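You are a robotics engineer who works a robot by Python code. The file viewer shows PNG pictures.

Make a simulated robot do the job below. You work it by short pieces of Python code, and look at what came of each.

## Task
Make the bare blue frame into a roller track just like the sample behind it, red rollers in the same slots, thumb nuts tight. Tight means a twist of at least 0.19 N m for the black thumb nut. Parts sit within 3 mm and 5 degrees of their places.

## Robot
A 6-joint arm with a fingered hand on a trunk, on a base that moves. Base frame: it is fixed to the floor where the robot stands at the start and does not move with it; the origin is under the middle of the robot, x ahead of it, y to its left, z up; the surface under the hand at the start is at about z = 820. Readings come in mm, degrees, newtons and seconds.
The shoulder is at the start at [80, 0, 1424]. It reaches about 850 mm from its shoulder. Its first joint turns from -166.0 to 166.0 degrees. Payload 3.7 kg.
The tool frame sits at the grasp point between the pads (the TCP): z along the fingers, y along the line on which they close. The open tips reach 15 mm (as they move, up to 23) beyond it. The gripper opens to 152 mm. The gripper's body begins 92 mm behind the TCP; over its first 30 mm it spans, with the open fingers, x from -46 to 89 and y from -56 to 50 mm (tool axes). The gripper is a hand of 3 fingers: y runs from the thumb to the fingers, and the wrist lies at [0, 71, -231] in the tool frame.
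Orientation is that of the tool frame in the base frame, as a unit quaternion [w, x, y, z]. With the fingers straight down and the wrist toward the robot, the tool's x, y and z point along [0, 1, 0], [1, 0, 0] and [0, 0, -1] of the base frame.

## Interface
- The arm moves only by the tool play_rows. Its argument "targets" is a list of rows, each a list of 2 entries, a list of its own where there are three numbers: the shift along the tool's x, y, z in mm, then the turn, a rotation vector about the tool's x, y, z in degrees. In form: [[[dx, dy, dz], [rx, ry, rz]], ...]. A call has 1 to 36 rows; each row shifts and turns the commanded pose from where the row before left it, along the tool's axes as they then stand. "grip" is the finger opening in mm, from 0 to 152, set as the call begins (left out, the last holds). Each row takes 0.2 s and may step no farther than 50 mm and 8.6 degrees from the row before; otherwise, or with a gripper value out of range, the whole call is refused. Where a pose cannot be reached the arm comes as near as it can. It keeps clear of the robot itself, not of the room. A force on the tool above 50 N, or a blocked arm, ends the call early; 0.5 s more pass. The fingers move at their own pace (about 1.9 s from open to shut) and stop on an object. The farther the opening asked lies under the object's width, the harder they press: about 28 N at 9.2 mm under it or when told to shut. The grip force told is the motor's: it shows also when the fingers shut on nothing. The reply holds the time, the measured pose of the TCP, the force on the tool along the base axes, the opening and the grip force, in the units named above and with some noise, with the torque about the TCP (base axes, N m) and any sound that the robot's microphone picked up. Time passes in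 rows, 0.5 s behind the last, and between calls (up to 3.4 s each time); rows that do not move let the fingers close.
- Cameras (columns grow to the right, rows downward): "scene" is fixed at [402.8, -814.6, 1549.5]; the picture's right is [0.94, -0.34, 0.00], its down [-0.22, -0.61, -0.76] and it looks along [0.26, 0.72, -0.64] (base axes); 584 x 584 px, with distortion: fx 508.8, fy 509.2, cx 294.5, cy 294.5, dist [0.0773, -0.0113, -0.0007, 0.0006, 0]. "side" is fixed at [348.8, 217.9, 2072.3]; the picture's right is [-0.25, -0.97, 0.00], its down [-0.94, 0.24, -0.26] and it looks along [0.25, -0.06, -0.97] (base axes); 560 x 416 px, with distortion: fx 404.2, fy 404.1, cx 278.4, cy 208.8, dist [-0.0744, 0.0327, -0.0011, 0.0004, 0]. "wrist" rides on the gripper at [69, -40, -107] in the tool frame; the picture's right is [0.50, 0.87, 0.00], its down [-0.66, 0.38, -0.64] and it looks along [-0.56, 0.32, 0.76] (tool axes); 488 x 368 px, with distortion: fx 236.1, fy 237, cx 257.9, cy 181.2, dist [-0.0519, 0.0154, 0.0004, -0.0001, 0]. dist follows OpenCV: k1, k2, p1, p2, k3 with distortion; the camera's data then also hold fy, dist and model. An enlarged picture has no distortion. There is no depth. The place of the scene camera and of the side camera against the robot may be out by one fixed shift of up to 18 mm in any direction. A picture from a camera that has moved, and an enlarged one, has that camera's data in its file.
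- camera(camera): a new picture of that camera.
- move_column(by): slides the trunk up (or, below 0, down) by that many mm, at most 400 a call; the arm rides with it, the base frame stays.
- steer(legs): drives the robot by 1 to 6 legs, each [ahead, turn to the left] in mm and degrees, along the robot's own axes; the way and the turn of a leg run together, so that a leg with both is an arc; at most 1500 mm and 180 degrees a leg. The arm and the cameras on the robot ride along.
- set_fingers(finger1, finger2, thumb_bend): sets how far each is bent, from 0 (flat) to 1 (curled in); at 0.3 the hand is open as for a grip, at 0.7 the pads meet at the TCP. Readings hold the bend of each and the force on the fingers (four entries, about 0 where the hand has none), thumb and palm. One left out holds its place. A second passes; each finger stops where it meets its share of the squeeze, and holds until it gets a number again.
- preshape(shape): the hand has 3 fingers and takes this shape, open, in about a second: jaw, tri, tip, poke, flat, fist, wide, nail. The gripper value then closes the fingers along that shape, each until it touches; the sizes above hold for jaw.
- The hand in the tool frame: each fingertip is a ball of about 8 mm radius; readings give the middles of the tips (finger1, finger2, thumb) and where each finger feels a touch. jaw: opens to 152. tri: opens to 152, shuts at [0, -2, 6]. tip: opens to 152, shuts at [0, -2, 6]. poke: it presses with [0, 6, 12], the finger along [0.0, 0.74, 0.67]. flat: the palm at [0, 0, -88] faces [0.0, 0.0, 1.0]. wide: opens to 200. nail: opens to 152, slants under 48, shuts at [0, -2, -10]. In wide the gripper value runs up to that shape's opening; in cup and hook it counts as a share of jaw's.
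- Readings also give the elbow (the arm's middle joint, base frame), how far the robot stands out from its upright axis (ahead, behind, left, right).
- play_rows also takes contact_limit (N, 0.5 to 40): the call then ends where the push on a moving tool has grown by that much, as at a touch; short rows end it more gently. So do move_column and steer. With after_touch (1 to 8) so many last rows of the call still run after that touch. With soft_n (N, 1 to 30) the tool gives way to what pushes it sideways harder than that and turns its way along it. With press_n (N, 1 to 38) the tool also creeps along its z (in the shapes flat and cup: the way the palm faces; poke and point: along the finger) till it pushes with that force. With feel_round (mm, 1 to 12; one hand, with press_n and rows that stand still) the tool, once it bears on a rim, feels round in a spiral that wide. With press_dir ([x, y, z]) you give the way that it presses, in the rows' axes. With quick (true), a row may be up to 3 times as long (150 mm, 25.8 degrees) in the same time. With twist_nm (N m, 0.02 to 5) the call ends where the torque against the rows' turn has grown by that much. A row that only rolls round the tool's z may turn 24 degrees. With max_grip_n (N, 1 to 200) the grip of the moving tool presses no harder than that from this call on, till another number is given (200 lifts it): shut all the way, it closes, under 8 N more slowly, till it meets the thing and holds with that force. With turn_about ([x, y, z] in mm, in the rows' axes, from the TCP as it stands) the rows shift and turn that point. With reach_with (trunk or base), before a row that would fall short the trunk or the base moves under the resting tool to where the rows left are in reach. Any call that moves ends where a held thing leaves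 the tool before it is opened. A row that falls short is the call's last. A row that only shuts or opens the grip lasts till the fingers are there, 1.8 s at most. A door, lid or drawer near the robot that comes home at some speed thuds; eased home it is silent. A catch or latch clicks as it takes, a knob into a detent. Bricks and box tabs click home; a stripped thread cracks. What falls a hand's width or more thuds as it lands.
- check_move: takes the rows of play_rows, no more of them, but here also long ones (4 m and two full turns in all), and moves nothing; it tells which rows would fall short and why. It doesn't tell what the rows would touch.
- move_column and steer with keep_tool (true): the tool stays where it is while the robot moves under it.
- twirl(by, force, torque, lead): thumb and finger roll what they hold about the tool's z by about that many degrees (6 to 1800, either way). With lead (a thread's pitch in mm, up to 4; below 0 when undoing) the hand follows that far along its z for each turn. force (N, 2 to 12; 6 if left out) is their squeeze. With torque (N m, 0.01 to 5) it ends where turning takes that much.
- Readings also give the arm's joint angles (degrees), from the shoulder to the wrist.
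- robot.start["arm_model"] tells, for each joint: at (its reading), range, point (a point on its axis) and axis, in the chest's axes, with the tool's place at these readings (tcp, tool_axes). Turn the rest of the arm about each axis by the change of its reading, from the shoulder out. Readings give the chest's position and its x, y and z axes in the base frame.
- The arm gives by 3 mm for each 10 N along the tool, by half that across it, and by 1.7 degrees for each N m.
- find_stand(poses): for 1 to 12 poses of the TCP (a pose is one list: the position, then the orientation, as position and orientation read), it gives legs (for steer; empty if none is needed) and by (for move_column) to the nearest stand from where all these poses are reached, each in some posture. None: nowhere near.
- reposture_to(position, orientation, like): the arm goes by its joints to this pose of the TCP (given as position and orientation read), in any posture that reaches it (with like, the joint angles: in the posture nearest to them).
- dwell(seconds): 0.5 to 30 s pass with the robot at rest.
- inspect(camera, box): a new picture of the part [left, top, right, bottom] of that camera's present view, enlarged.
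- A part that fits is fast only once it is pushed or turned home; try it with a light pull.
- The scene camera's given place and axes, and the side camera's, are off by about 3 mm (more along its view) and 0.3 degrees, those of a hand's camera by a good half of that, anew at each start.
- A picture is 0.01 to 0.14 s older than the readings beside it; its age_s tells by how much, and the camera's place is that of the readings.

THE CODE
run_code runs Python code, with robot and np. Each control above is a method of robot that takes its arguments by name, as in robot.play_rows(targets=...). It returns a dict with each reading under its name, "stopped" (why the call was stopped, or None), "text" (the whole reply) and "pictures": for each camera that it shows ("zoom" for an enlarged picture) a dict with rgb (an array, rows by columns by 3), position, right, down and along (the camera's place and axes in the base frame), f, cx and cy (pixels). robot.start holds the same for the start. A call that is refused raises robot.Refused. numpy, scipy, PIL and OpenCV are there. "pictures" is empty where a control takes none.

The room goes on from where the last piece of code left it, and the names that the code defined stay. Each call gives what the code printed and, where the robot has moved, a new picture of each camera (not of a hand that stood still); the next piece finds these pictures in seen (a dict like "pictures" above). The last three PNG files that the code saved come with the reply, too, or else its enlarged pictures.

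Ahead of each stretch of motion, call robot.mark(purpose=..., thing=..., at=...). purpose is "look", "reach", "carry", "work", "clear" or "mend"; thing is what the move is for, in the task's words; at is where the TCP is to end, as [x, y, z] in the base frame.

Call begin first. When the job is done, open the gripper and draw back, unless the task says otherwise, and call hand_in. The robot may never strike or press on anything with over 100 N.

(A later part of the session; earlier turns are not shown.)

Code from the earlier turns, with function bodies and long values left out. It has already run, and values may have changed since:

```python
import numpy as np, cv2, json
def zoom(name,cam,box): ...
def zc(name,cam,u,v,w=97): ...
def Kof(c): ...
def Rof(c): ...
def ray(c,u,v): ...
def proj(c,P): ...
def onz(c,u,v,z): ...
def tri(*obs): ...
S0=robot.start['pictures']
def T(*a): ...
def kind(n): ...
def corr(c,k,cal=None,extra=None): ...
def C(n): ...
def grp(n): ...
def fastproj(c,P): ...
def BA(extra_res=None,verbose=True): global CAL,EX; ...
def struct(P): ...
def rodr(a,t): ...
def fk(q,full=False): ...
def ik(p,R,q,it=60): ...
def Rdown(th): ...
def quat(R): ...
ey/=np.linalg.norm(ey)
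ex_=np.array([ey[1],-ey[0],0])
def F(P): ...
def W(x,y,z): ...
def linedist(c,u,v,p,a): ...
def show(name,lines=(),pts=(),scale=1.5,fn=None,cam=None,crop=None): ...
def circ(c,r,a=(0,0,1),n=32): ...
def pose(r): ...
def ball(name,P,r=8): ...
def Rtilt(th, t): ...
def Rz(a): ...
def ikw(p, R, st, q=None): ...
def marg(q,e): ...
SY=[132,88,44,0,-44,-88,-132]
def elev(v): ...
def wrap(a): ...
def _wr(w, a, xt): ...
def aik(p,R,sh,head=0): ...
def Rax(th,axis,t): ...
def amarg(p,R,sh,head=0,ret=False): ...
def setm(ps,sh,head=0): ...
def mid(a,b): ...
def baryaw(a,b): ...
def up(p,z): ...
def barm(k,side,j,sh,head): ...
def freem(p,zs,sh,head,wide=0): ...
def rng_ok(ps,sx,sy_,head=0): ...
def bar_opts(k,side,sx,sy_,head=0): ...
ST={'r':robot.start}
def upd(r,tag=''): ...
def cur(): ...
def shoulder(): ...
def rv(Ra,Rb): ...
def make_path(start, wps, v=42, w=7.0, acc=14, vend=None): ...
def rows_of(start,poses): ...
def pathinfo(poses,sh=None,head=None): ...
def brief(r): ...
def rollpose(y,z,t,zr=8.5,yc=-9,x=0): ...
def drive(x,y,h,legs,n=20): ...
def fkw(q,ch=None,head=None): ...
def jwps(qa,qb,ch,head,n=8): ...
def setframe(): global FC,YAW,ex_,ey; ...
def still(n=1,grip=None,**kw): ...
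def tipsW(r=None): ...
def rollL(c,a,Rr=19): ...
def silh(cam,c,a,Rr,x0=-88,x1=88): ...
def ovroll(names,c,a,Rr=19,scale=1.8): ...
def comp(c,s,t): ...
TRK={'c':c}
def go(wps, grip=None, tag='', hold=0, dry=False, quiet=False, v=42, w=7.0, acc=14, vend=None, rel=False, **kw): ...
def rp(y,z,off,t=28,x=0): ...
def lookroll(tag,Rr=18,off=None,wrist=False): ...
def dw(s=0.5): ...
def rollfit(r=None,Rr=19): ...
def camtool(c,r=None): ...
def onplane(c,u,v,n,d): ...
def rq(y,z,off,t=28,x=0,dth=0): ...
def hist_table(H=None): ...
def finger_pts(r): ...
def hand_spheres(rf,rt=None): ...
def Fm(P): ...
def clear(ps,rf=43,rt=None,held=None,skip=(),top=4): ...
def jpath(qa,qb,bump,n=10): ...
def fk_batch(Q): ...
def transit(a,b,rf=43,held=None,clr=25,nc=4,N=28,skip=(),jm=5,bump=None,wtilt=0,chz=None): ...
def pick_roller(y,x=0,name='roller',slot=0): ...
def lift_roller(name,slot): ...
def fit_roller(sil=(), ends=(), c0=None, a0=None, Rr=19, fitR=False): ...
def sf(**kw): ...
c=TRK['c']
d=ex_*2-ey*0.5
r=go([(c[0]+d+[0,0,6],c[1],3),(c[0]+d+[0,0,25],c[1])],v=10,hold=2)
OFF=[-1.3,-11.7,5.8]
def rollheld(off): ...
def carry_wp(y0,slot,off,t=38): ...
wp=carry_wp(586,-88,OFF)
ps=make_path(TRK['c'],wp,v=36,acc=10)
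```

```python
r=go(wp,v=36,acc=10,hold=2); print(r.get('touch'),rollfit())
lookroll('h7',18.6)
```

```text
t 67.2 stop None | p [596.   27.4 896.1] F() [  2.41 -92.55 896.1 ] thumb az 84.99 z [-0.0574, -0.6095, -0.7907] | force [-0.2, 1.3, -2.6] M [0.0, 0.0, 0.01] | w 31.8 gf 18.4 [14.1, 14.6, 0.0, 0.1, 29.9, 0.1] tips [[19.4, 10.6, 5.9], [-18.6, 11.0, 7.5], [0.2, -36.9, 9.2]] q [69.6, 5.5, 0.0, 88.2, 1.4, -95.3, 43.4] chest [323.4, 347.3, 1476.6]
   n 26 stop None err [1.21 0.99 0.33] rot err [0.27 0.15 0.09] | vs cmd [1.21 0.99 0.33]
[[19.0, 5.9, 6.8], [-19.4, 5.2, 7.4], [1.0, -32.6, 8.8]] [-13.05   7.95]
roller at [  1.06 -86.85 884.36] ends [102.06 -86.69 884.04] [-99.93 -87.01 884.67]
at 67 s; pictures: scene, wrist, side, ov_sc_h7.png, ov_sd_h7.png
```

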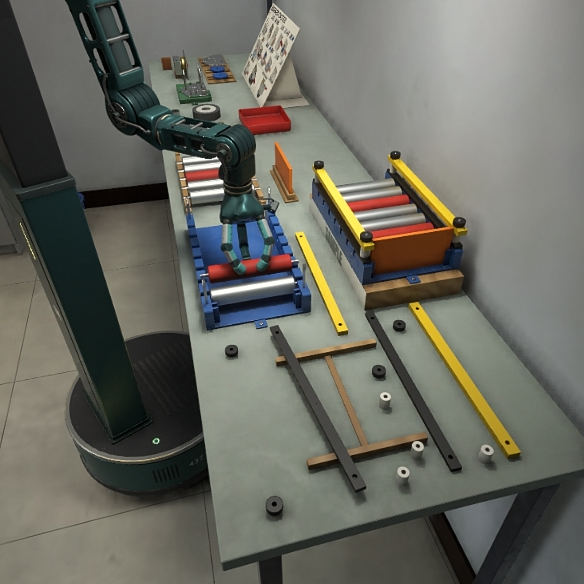

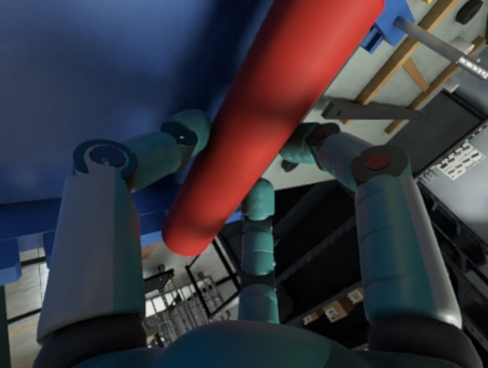

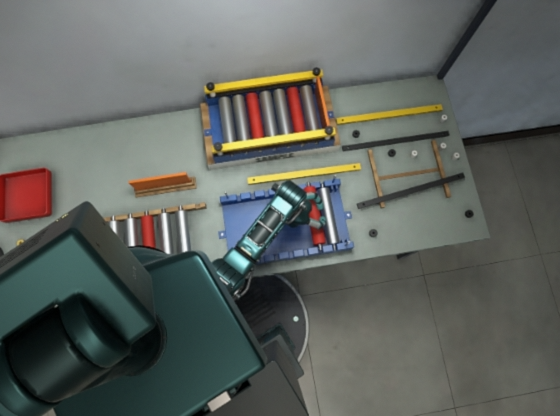

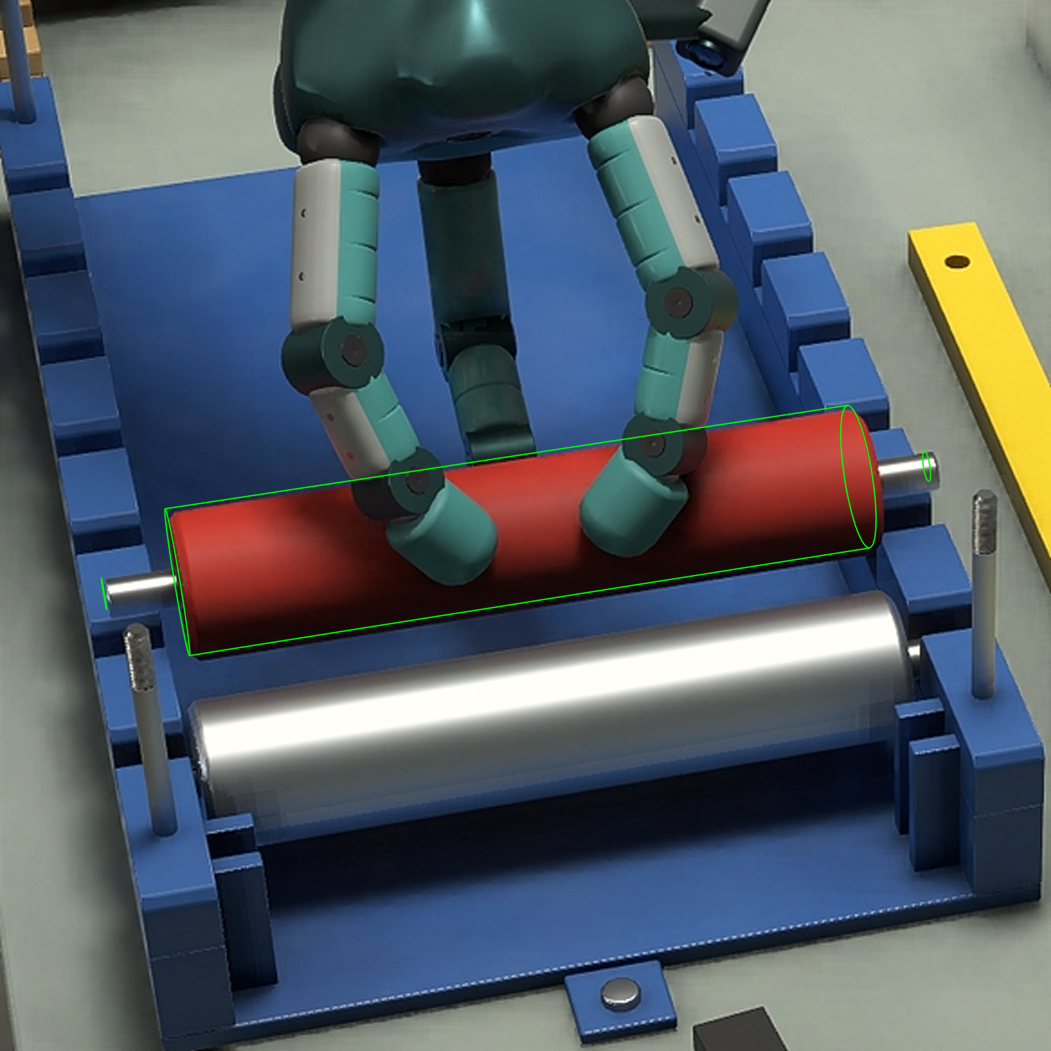

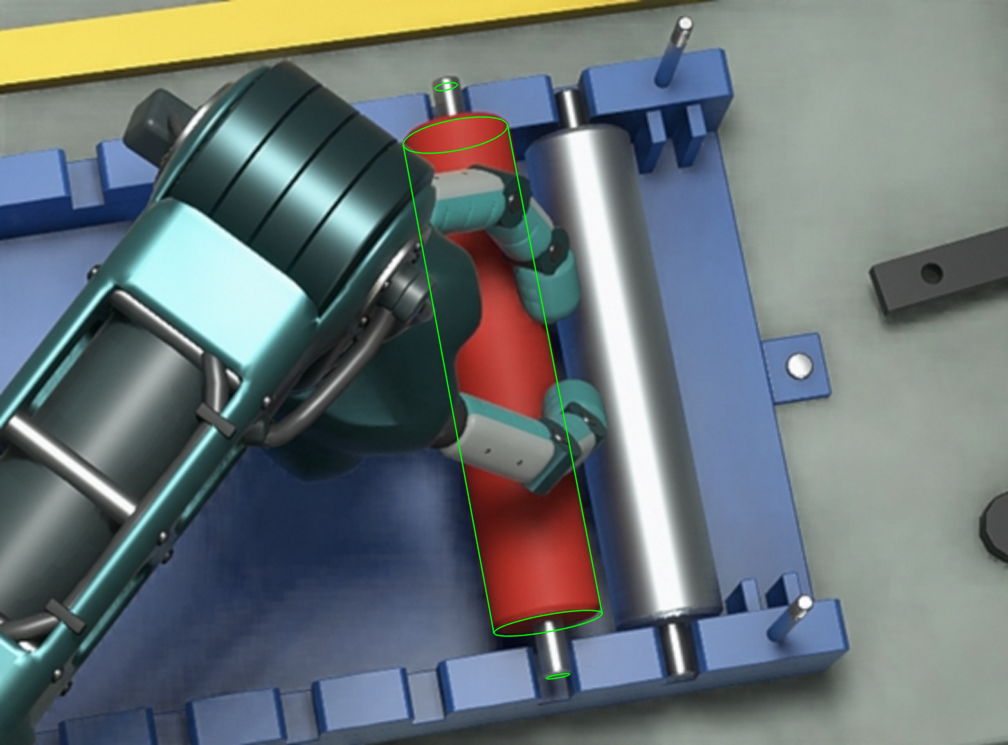

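```python
OFF=[0.4,-12.3,6.7]
r=go([rq(-88,877,OFF,38,0.4)+(3,),rq(-88,857.8,OFF,38,0.4)],v=8,contact_limit=5,rel=True,hold=2); p,R=cur(); print(F(p+R@OFF),r.get('mean force'))
lookroll('h8',18.6)
```

```text
t 69.0 stop stopped in row 6: the force on the tool changed by as much as was asked; the commanded pose now lies on the row's line, as far along as the tool got | p [593.6  26.7 872.3] F() [  0.08 -93.46 872.3 ] thumb az 85.02 z [-0.0596, -0.6159, -0.7856] | force [0.3, 0.8, -0.1] M [-0.01, -0.01, -0.04] | w 31.7 gf 18.1 [15.1, 14.4, 0.0, 0.0, 30.4, 0.0] tips [[18.0, 11.2, 6.1], [-18.3, 10.7, 5.4], [0.2, -36.9, 9.2]] q [69.9, 5.7, 0.0, 82.5, 1.0, -89.5, 43.1] chest [323.2, 347.8, 1476.6]
   n 6 stop stopped in row 6: the force on the tool changed by as much as was asked; the commanded pose now lies on the row's line, as far along as the tool got err [0.09 0.1  1.65] rot err [-0.2   0.28  0.05] | vs cmd [1.3  1.09 1.97]
[  0.42 -87.95 859.42] [-0.26, 2.99, 5.03]
roller at [  0.42 -87.95 859.42] ends [101.42 -87.85 858.96] [-100.58  -88.04  859.89]
at 69 s; pictures: scene, wrist, side, ov_sc_h8.png, ov_sd_h8.png
```

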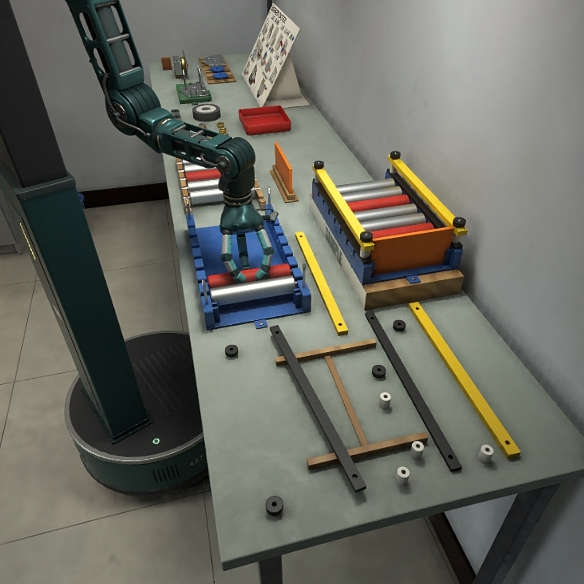

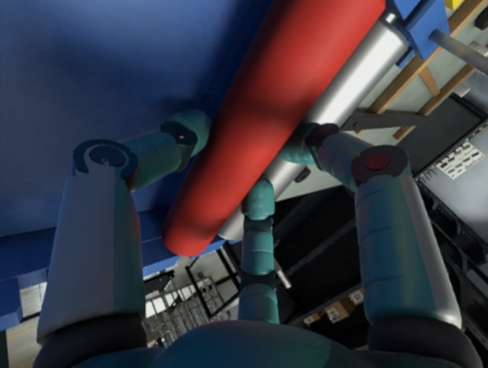

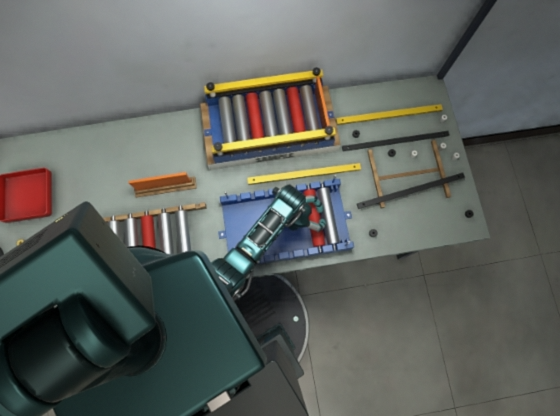

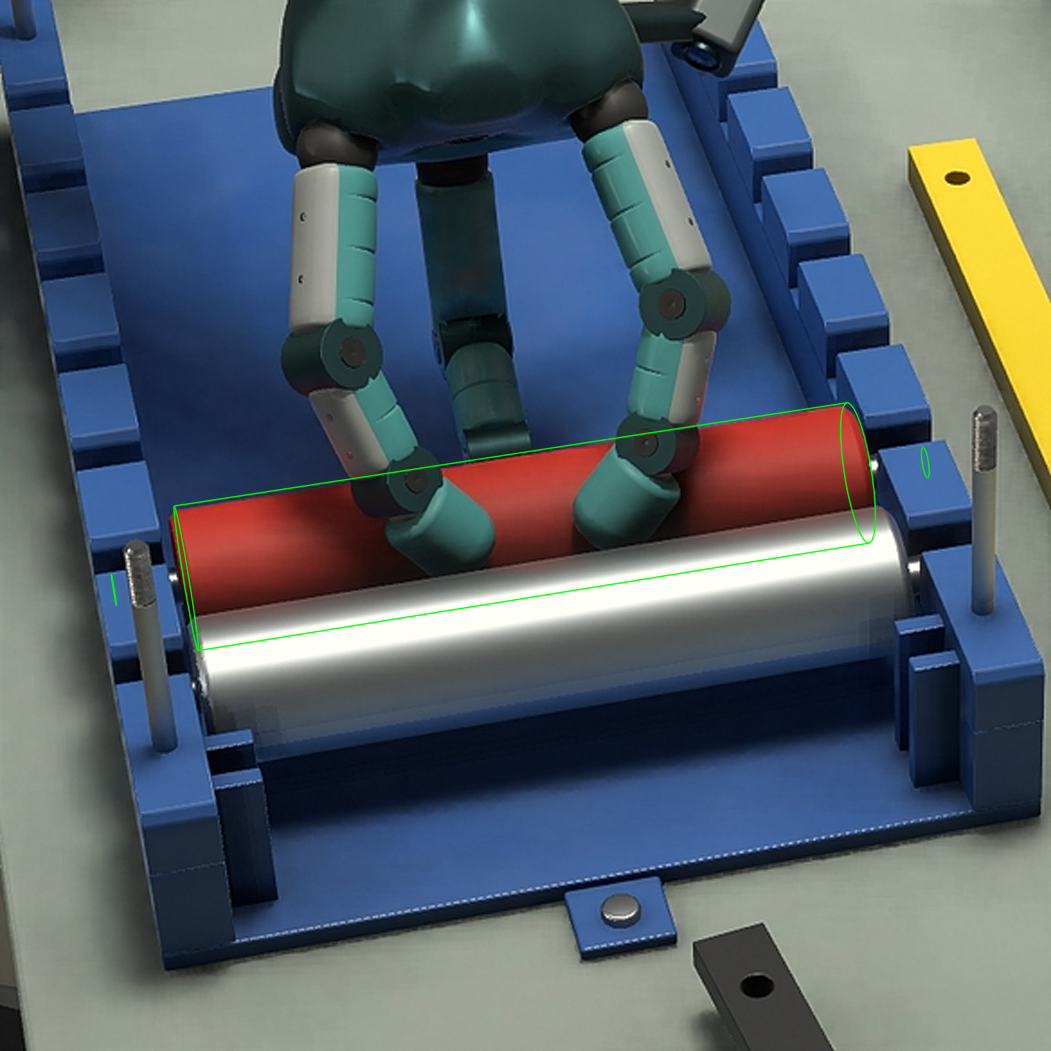

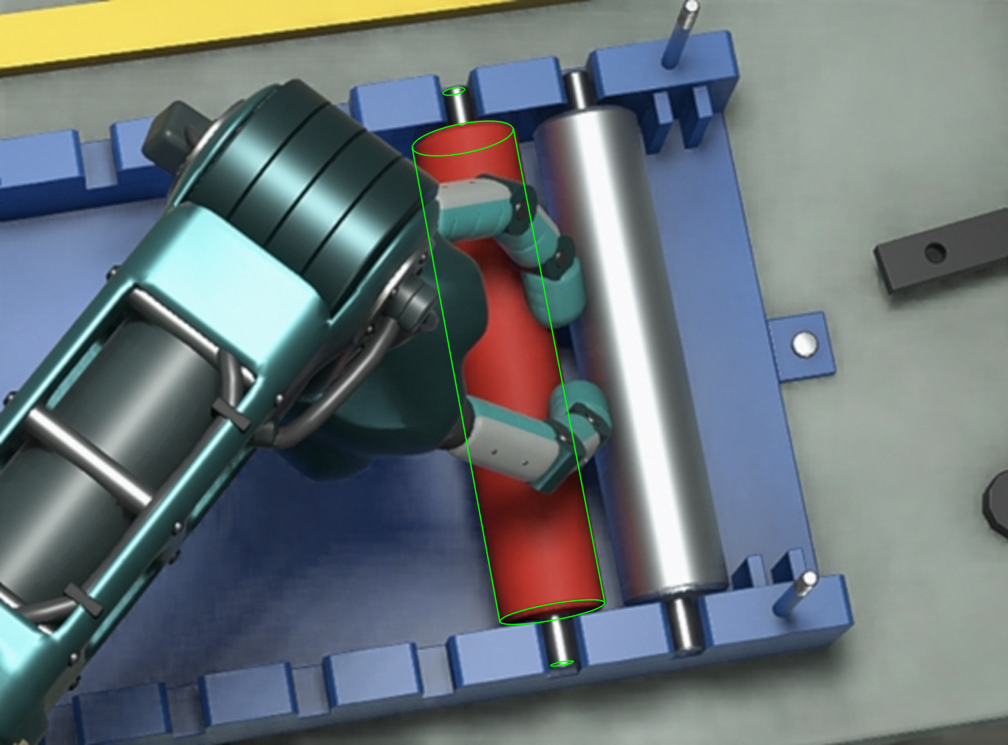

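```python
OP=[0,-14,5.5]
def release_and_reach(name,y,nxt,x=0):
    c=cur(); robot.mark(purpose='clear',thing=name,at=(c[0]-c[1][:,2]*30).round().tolist())
    r=sf(finger1=0.59,finger2=0.59,thumb_bend=0.505)
    if ST.get('resync',True): TRK['c']=cur()
    c=TRK['c']; g=rq(y,847,OP,29,x)
    robot.mark(purpose='reach',thing=nxt,at=g[0].round().tolist())
    w0=(c[0]+c[1]@[0,-1,-22],c[1]); w9=(g[0]-g[1][:,2]*52,g[1])
    zt=918
    wp=[w0+(10,),(up(w0[0]+ey*35,zt),rq(0,0,OP,36)[1],30),w9+(22,),(g[0]-g[1][:,2]*22,g[1])]
    ps=make_path(c,wp); print(pathinfo(ps),clear(ps[2:-2],29,45))
    r=go(wp,hold=2)
    zoom('w9_a','wrist',[100,0,420,241]); ovroll(['w9_a'],W(x,y,847),ex_,19)
release_and_reach('red roller',534.3,'steel roller')
```

```text
t 70.3 stop None | p [593.8  26.3 872.5] F() [  0.32 -93.84 872.5 ] thumb az 84.97 z [-0.0577, -0.6175, -0.7845] | force [0.1, 1.3, 3.3] M [0.09, -0.04, -0.02] | w 54.0 gf 1.6 [0.0, 0.0, 0.1, 0.0, 2.9, 0.0] tips [[25.2, 16.0, 5.7], [-24.9, 14.1, 6.2], [0.5, -50.3, 8.5]] q [69.9, 5.8, 0.0, 82.6, 1.0, -89.8, 43.0] chest [322.9, 348.0, 1476.6]
   touch [None, None, [1.4, -53.8, 16.4]] bend [0.59, 0.59, 0.5]
n=19 margin 12.2 at row 3 q=[  57.   -5.    0.  105.    4. -103.   57.] maxstep 10 [('rack', (1.7, 14, 35)), ('studC', (39.2, 2, 37)), ('studD', (45.2, 5, 17)), ('table', (47.2, 14, 35))]
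t 74.8 stop None | p [651.7 650.9 873.1] F() [  0.94 533.43 873.1 ] thumb az 84.90 z [-0.0428, -0.4828, -0.8747] | force [-0.3, -0.2, 0.4] M [-0.02, 0.01, 0.03] | w 55.3 gf 0.0 [0.1, 0.1, 0.0, 0.0, 0.0, 0.1] tips [[25.1, 13.5, 6.0], [-24.9, 14.1, 6.2], [0.1, -51.2, 7.9]] q [-34.1, 21.9, 0.0, 62.0, 6.3, -74.8, 146.0] chest [323.8, 350.5, 1474.9]
   n 21 stop None err [ 0.76 -2.03 -4.74] rot err [ 0.01 -0.01  0.15] | vs cmd [ 0.76 -2.03 -4.74]
at 75 s; pictures: scene, wrist, side, ov_w9_a.png
```

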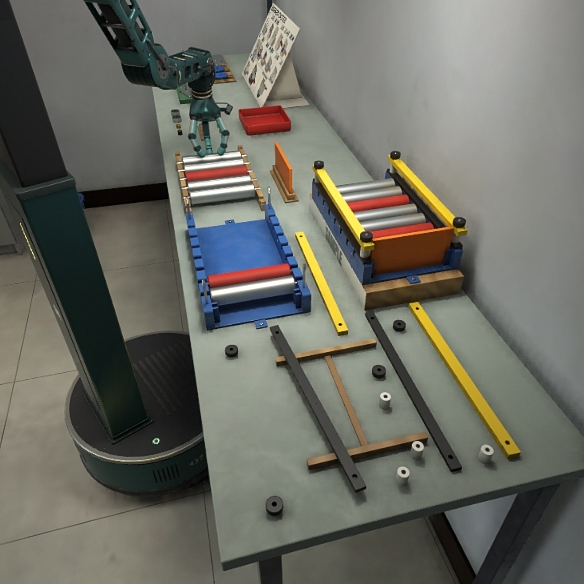

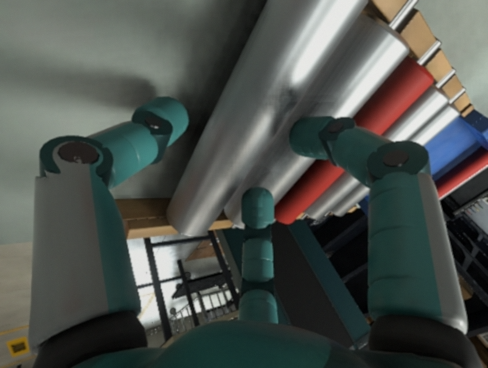

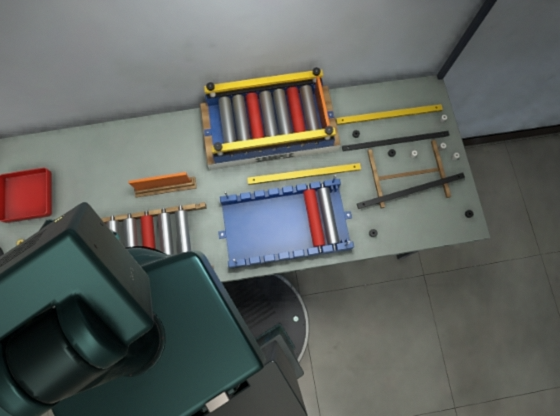

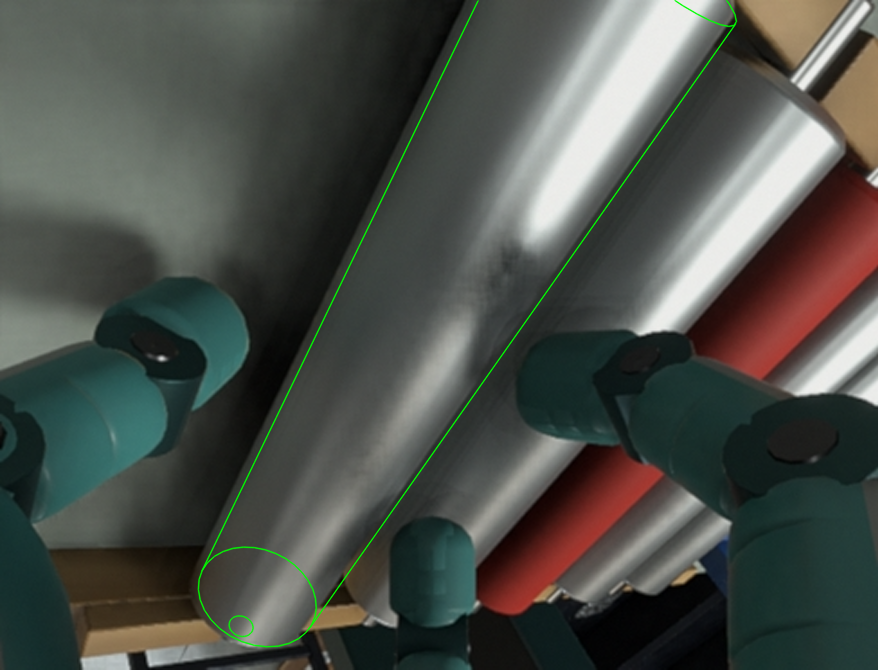

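```python
r=sf(thumb_bend=0.53)
zc('sd_k','side',300,215,110); show('sd_k',rollL(W(0,-88,857.3),ex_)+rollL(W(0,-132,857.3),ex_),scale=1.8)
```

```text
t 75.7 stop None | p [651.2 651.3 874.2] F() [  0.4  533.79 874.2 ] thumb az 84.90 z [-0.0428, -0.4828, -0.8747] | force [0.3, 0.4, -0.2] M [0.03, 0.0, -0.03] | w 45.6 gf 0.0 [0.1, 0.1, 0.0, 0.0, 0.1, 0.0] tips [[25.1, 13.5, 6.0], [-24.9, 14.1, 6.2], [-0.1, -41.0, 5.7]] q [-34.1, 21.9, 0.0, 62.1, 6.3, -74.8, 146.0] chest [323.1, 348.6, 1476.0]
   touch None bend [0.59, 0.59, 0.53]
at 76 s; pictures: scene, wrist, side, ov_sd_k.png
```

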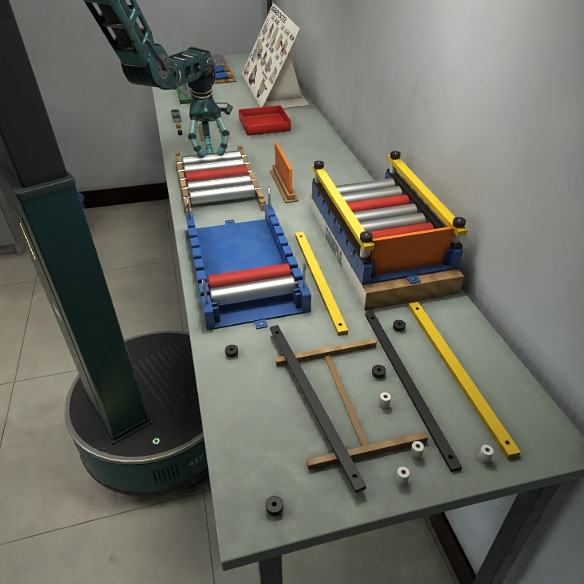

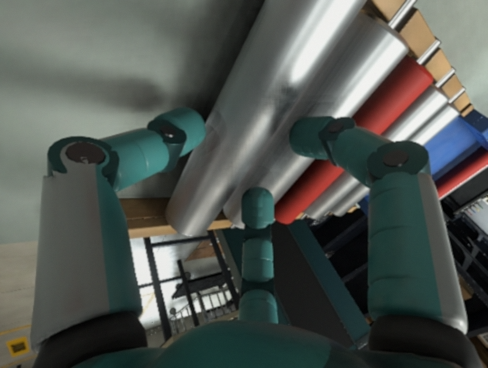

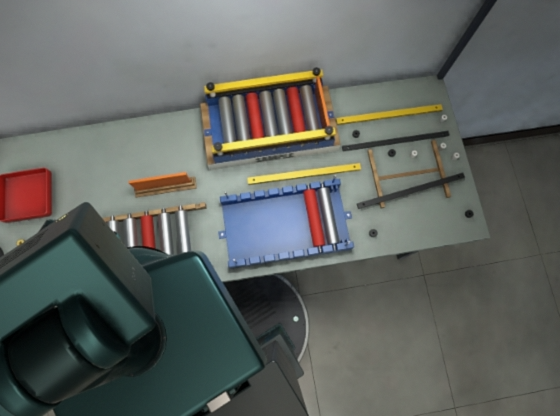

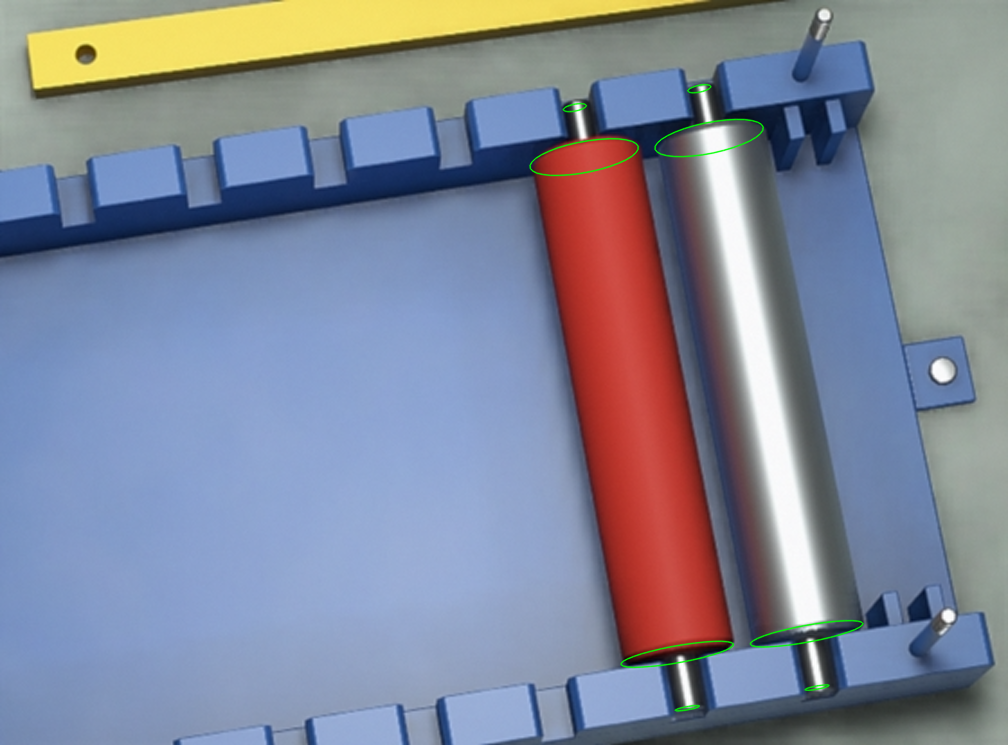

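```python
def grip_roller(y,x=0,yc=-13.6):
    g=rq(y,847,[0,yc,5.5],29,x)
    r=go([g],v=8,contact_limit=5,rel=True,hold=1); p,R=cur(); it=R.T@(W(x,y,847)-p); print('   roller in tool',it)
    if it[2]>8.5 or abs(it[1]-yc)>2.5: print('CHECK'); return None
    r=sf(thumb_bend=0.64)
    r=still(8,grip=0,max_grip_n=16); print('   ',r.get('touch'))
    for i in range(4):
        if r['finger_force']>14: break
        r=dw(0.6)
    return it
it=grip_roller(535.3)
```

```text
t 77.0 stop None | p [652.3 643.7 859.5] F() [  2.19 526.32 859.5 ] thumb az 84.94 z [-0.0447, -0.4827, -0.8747] | force [-0.1, 0.6, -0.1] M [0.0, -0.04, 0.01] | w 45.9 gf 0.2 [0.1, 0.0, 0.0, 0.0, 0.5, 0.1] tips [[25.1, 13.5, 6.0], [-24.9, 14.1, 6.2], [-0.1, -41.0, 5.7]] q [-33.5, 21.5, 0.0, 59.6, 6.5, -72.1, 145.0] chest [323.1, 348.8, 1476.0]
   n 4 stop None err [2.21 0.04 1.1 ] rot err [0.01 0.1  0.12] | vs cmd [ 2.46 -1.59 -2.54]
   roller in tool [ -2.15 -13.92   6.58]
t 78.0 stop None | p [652.3 644.2 859.8] F() [  2.15 526.82 859.8 ] thumb az 84.90 z [-0.0428, -0.4828, -0.8747] | force [0.0, 1.8, 0.0] M [0.02, 0.02, 0.0] | w 42.3 gf 1.8 [0.7, 0.7, 0.0, 0.0, 2.3, 0.0] tips [[25.6, 15.2, 5.7], [-24.9, 14.1, 6.2], [-0.1, -36.4, 9.0]] q [-33.5, 21.5, 0.0, 59.7, 6.5, -72.1, 145.1] chest [323.1, 349.0, 1476.0]
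   touch [[26.2, 7.0, 7.2], [-24.6, 6.9, 7.5], [0.4, -29.9, 10.3]] bend [0.59, 0.59, 0.58]
t 80.1 stop None | p [652.1 642.  861.4] F() [  2.15 524.61 861.4 ] thumb az 84.81 z [-0.0454, -0.486, -0.8728] | force [-0.4, -3.0, 6.3] M [-0.01, 0.02, 0.04] | w 36.1 gf 0.0 [3.8, 4.7, 0.0, 0.0, 3.1, 0.0] tips [[15.4, 9.4, 7.5], [-15.8, 8.9, 9.0], [0.0, -40.7, 6.3]] q [-33.5, 21.4, 0.0, 59.9, 6.4, -72.4, 145.0] chest [321.9, 347.6, 1476.4]
    [[14.5, 3.1, 9.1], [-15.5, 2.7, 9.3], [-0.7, -35.1, 8.0]]
t 80.7 stop None | p [650.7 642.  861.3] F() [  0.76 524.48 861.3 ] thumb az 84.84 z [-0.0473, -0.4859, -0.8727] | force [-1.7, -5.6, 6.7] M [0.01, 0.0, -0.02] | w 37.6 gf 16.5 [7.5, 9.7, 0.0, 0.0, 9.2, 0.0] tips [[10.7, 7.0, 5.8], [-11.2, 6.0, 8.3], [0.1, -42.5, 5.9]] q [-33.4, 21.4, 0.0, 59.9, 6.4, -72.5, 145.0] chest [321.7, 347.3, 1476.4]
   touch [[11.1, 1.3, 6.0], [-11.1, 0.8, 7.9], [-0.6, -36.1, 6.7]] bend [0.68, 0.67, 0.52] mean [-0.96, -3.68, 6.01]
at 81 s; pictures: scene, wrist, side
```

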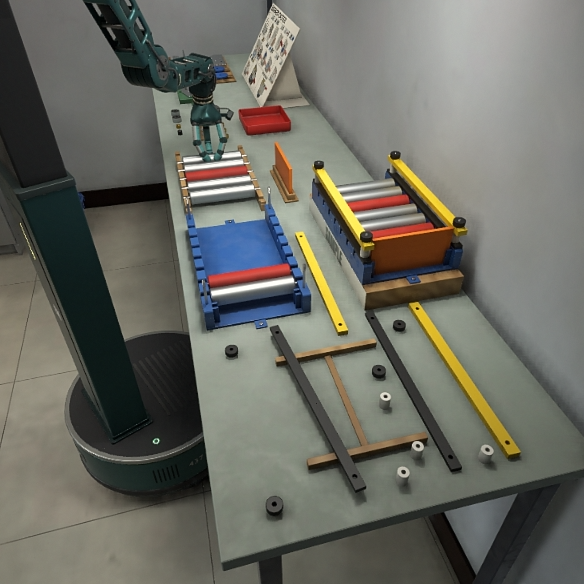

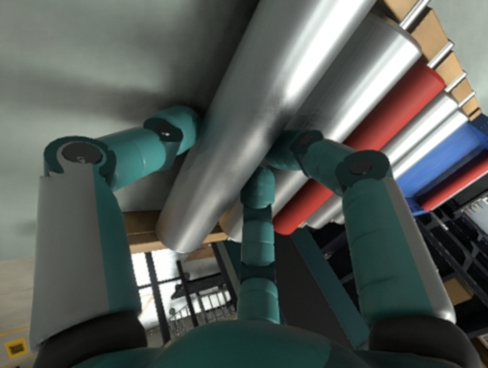

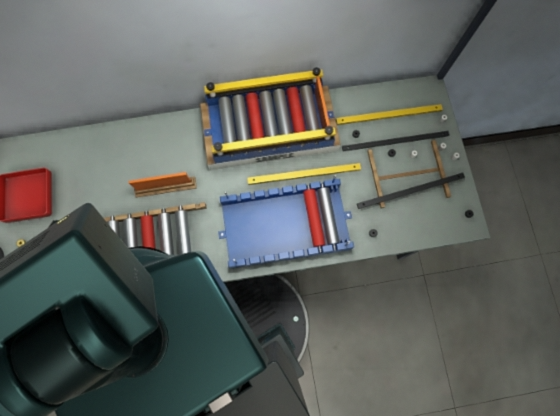

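```python
robot.mark(purpose='carry',thing='steel roller',at=rq(-44,858,[0,-17,7],38)[0].round().tolist())
c=TRK['c']; d=-ey*3
r=go([(c[0]+d+[0,0,4],c[1],2),(c[0]+d+[0,0,9],c[1])],v=5,hold=3); print('   ',r.get('touch'),rollfit(),r.get('mean force'))
```

```text
t 81.8 stop None | p [650.6 640.4 867.4] F() [  0.8  522.88 867.4 ] thumb az 84.83 z [-0.0474, -0.488, -0.8716] | force [-1.3, -2.8, -1.0] M [-0.07, 0.0, -0.02] | w 37.5 gf 15.6 [13.9, 16.1, 0.1, 0.0, 18.5, 0.0] tips [[6.5, 3.5, 2.7], [-5.7, 3.9, 4.9], [-0.2, -43.9, 7.0]] q [-33.3, 20.4, 0.0, 62.9, 6.3, -74.6, 145.2] chest [323.9, 349.2, 1475.3]
   n 5 stop None err [ 1.04 -1.9  -3.64] rot err [-0.33  0.18  0.13] | vs cmd [ 1.04 -1.9  -3.64]
    [[3.5, -0.1, 5.0], [-4.9, -0.2, 5.5], [-0.6, -38.4, 6.4]] [-20.1   5.4] [-0.07, -2.42, -1.87]
at 82 s; pictures: scene, wrist, side
```

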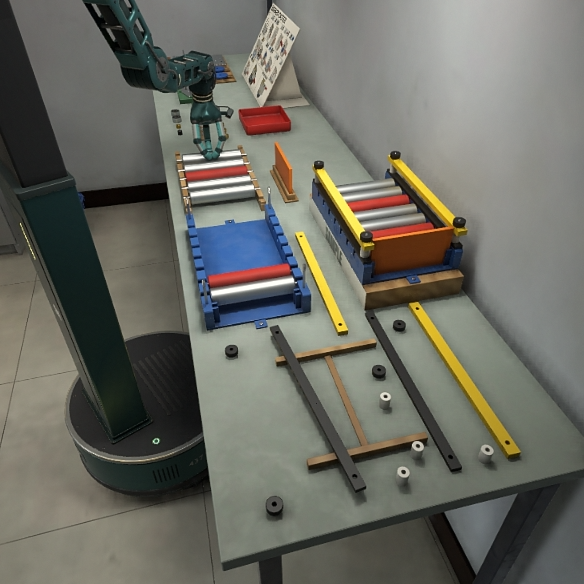

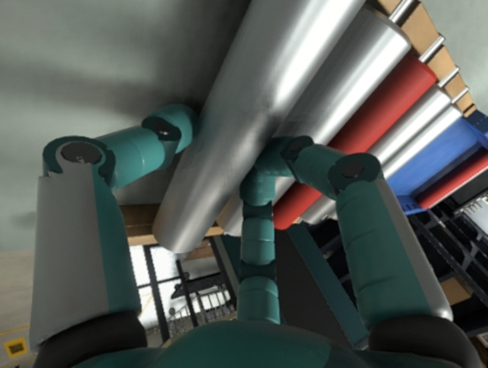

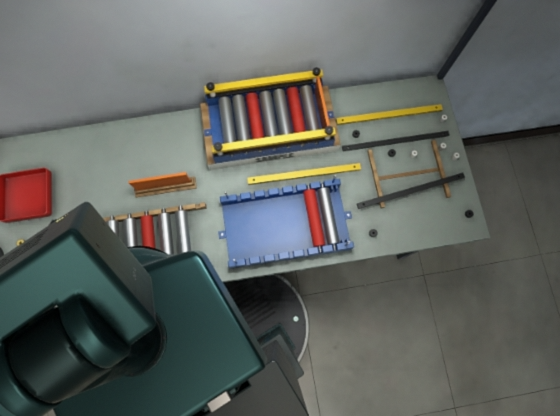

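```python
c=TRK['c']; d=-ey*1.0
r=go([(c[0]+d+[0,0,5],c[1],2),(c[0]+d+[0,0,20],c[1])],v=9,hold=2); print('   ',r.get('touch'),rollfit(),r.get('mean force'))
OFF=[-1,*rollfit()]
def lookroll(tag,Rr=19,off=None,cams='sdw',a=None):
    p,R=cur(); c=p+R@(OFF if off is None else off); a=R[:,0] if a is None else R@a; print('roller at',F(c),'ends',F(c+a*101),F(c-a*101)); ns=[]
    if 's' in cams: u,v=proj(corr(S0['scene'],'scene'),c); zc('sc_'+tag,'scene',u,v,120); ns.append('sc_'+tag)
    if 'd' in cams: u,v=proj(corr(S0['side'],'side'),c); zc('sd_'+tag,'side',u,v,115); ns.append('sd_'+tag)
    if 'w' in cams: zoom('w'+tag+'_a','wrist',[60,0,420,272]); ns.append('w'+tag+'_a')
    ovroll(ns,c,a,Rr,scale=1.5)
lookroll('h9',cams='sw')
```

```text
t 82.9 stop None | p [650.4 638.8 889. ] F() [  0.75 521.26 889.  ] thumb az 84.81 z [-0.0453, -0.4843, -0.8737] | force [-0.1, -0.1, -1.7] M [-0.04, -0.04, -0.01] | w 38.2 gf 16.0 [13.0, 15.4, 0.0, 0.0, 19.0, 0.0] tips [[6.3, 2.5, 2.9], [-5.7, 3.9, 4.9], [-0.2, -43.9, 7.0]] q [-33.3, 19.2, 0.0, 69.7, 6.3, -79.9, 145.7] chest [324.2, 349.5, 1476.1]
   n 5 stop None err [ 0.93 -2.5  -2.04] rot err [-0.09  0.06  0.16] | vs cmd [ 0.93 -2.5  -2.04]
    [[3.2, 0.1, 5.2], [-4.7, 0.3, 5.4], [-0.1, -39.0, 6.8]] [-20.35   5.45] [0.24, 0.18, -1.63]
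roller at [ -0.27 536.39 874.34] ends [100.73 536.42 874.23] [-101.27  536.37  874.45]
at 83 s; pictures: scene, wrist, side, ov_sc_h9.png, ov_wh9_a.png
```

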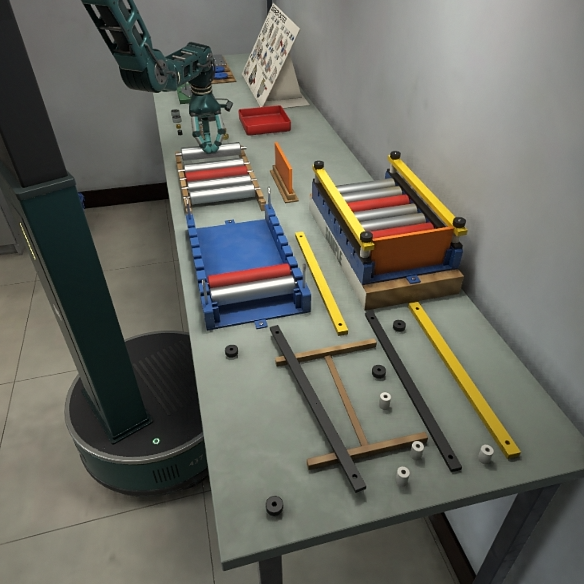

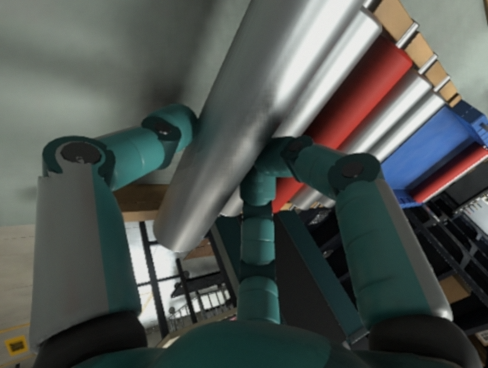

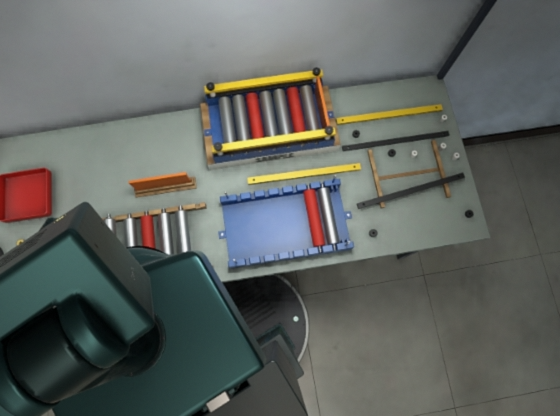

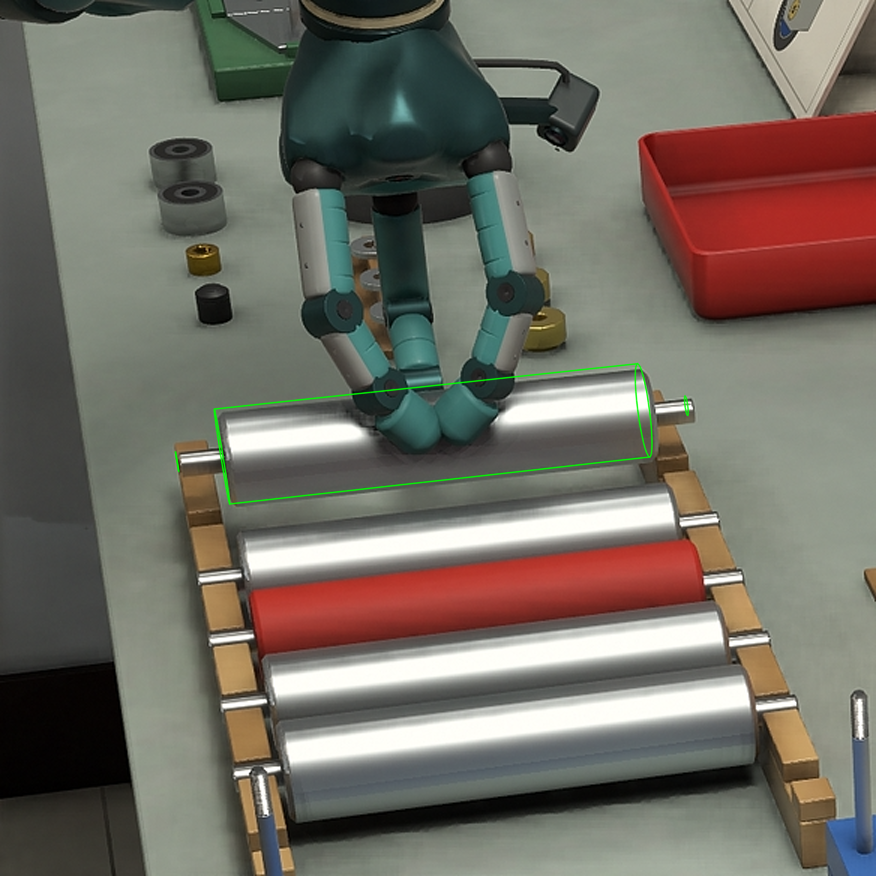

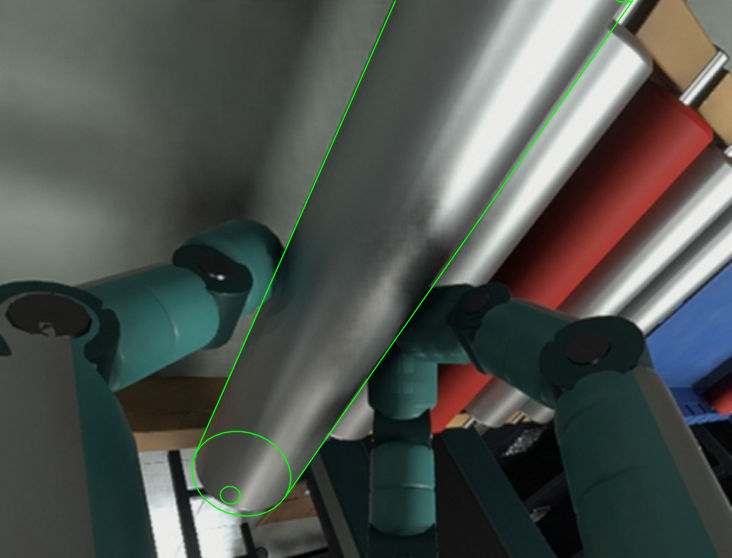

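```python
OFF=[0.3,-20.3,5.7]
TRK['c']=(cur()[0]+[0,0.5,0.8],TRK['c'][1])   # re-base the tracked aim on the free, settled reading
wp=carry_wp(536,-44,OFF); ps=make_path(TRK['c'],wp,v=36,acc=10); print(pathinfo(ps),clear(ps,10,44,rollheld(OFF),skip=('rack',)))
r=go(wp,v=36,acc=10,hold=2); print(r.get('touch'),rollfit())
lookroll('h10',cams='sd')
```

```text
n=21 margin 3.2 at row 12 q=[  28.  -11.    0.  123.    6. -112.   87.] maxstep 8 [('wallN', (6.3, 20, 41)), ('wallF', (6.3, 20, 45)), ('studC', (14.5, 12, 49)), ('studD', (14.5, 12, 46))]
t 87.6 stop None | p [595.8  63.3 899.5] F() [ -1.07 -56.82 899.5 ] thumb az 84.70 z [-0.0589, -0.6143, -0.7869] | force [0.0, 0.6, -2.2] M [-0.01, 0.02, 0.02] | w 38.2 gf 15.7 [0.0, 17.2, 0.0, 0.1, 18.8, 0.0] tips [[6.3, 2.5, 2.9], [-6.1, 2.9, 4.6], [-0.2, -43.9, 7.0]] q [65.3, 0.7, 0.0, 94.7, 1.4, -96.9, 47.9] chest [323.2, 348.8, 1475.6]
   n 23 stop None err [-0.79 -0.26 -1.49] rot err [-0.1   0.1  -0.13] | vs cmd [-0.79 -0.26 -1.49]
[None, [-2.5, -0.2, 4.5], [-0.3, -38.9, 7.1]] [-20.6    5.38]
roller at [ -0.77 -44.36 882.49] ends [100.23 -44.59 882.33] [-101.77  -44.14  882.64]
at 88 s; pictures: scene, wrist, side, ov_sc_h10.png, ov_sd_h10.png
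```

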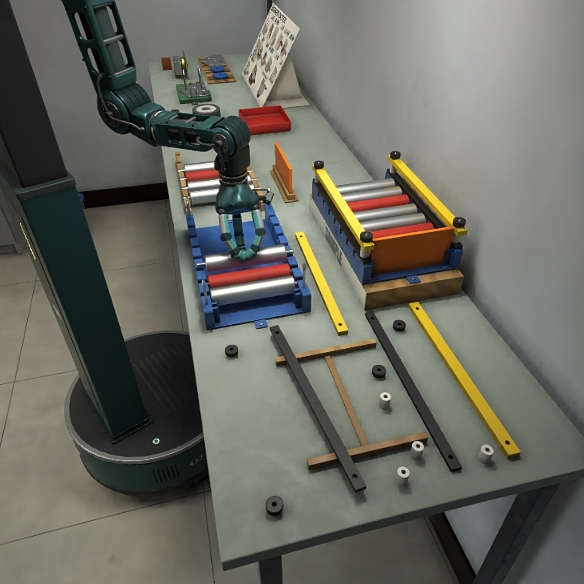

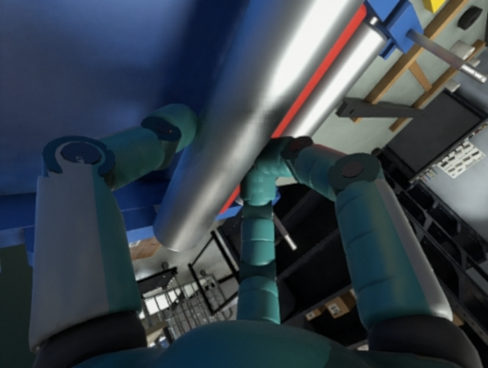

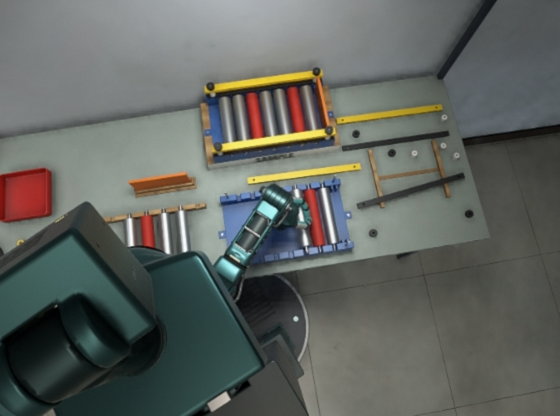

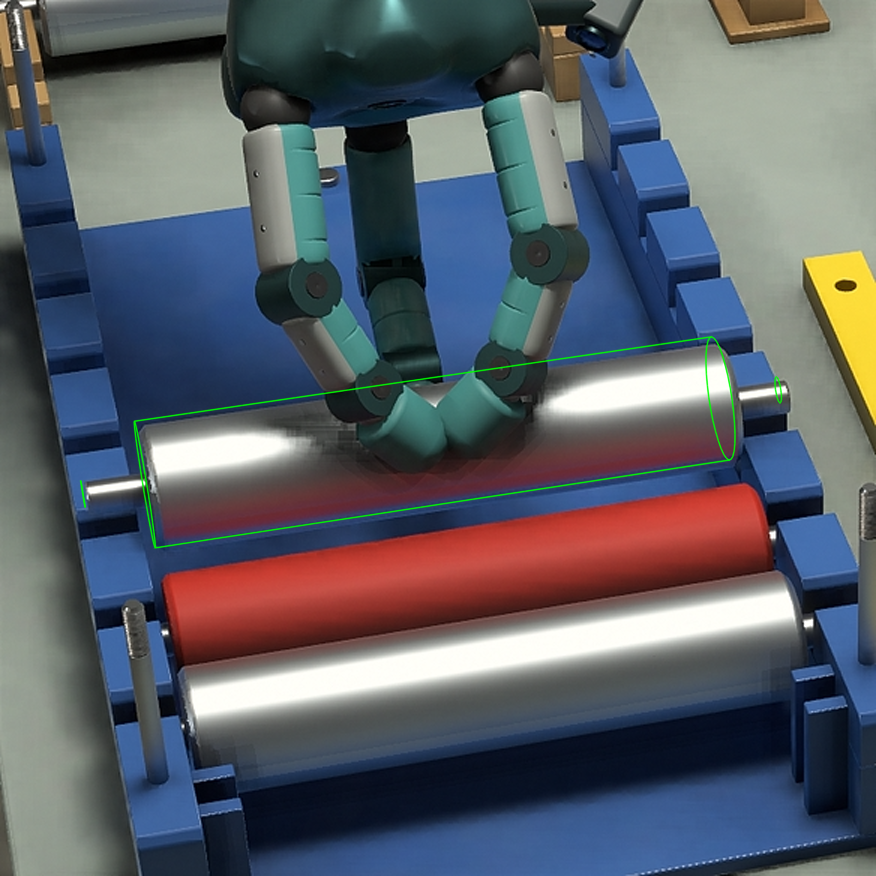

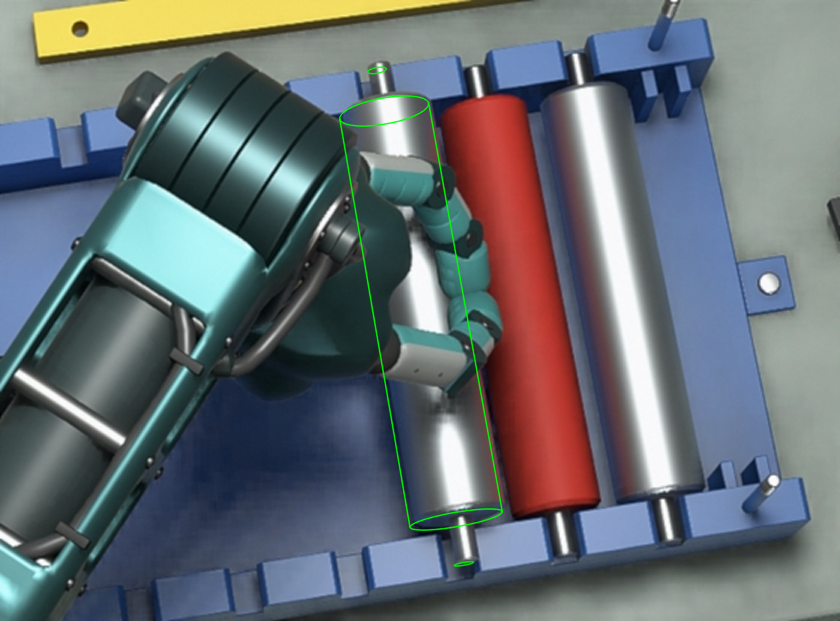

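```python
OFF=[2.1,-19.8,6.2]
def insert_roller(y,off,x=0,t=38,z=858.6):
    r=go([rq(y,877,off,t,x)+(3,),rq(y,z,off,t,x)],v=7,contact_limit=5,rel=True,hold=1); p,R=cur(); print(F(p+R@off),r.get('mean force'))
insert_roller(-44,OFF); lookroll('h11',cams='d')
```

```text
t 89.0 stop None | p [595.9  65.2 876.8] F() [ -1.14 -54.92 876.8 ] thumb az 84.75 z [-0.0608, -0.6142, -0.7868] | force [0.0, 0.2, -1.8] M [-0.02, -0.03, 0.03] | w 38.2 gf 16.0 [0.0, 16.7, 0.0, 0.1, 19.0, 0.0] tips [[6.3, 2.5, 2.9], [-6.1, 2.9, 4.6], [-0.1, -44.1, 6.2]] q [65.2, 0.7, 0.0, 89.7, 1.4, -92.0, 47.9] chest [323.1, 349.0, 1475.6]
   n 5 stop None err [1.03 0.78 1.12] rot err [-0.09  0.2  -0.16] | vs cmd [ 0.24  0.52 -0.37]
[  0.93 -43.17 859.69] None
roller at [  0.93 -43.17 859.69] ends [101.93 -43.46 859.35] [-100.06  -42.88  860.04]
at 89 s; pictures: scene, wrist, side, ov_sd_h11.png
```

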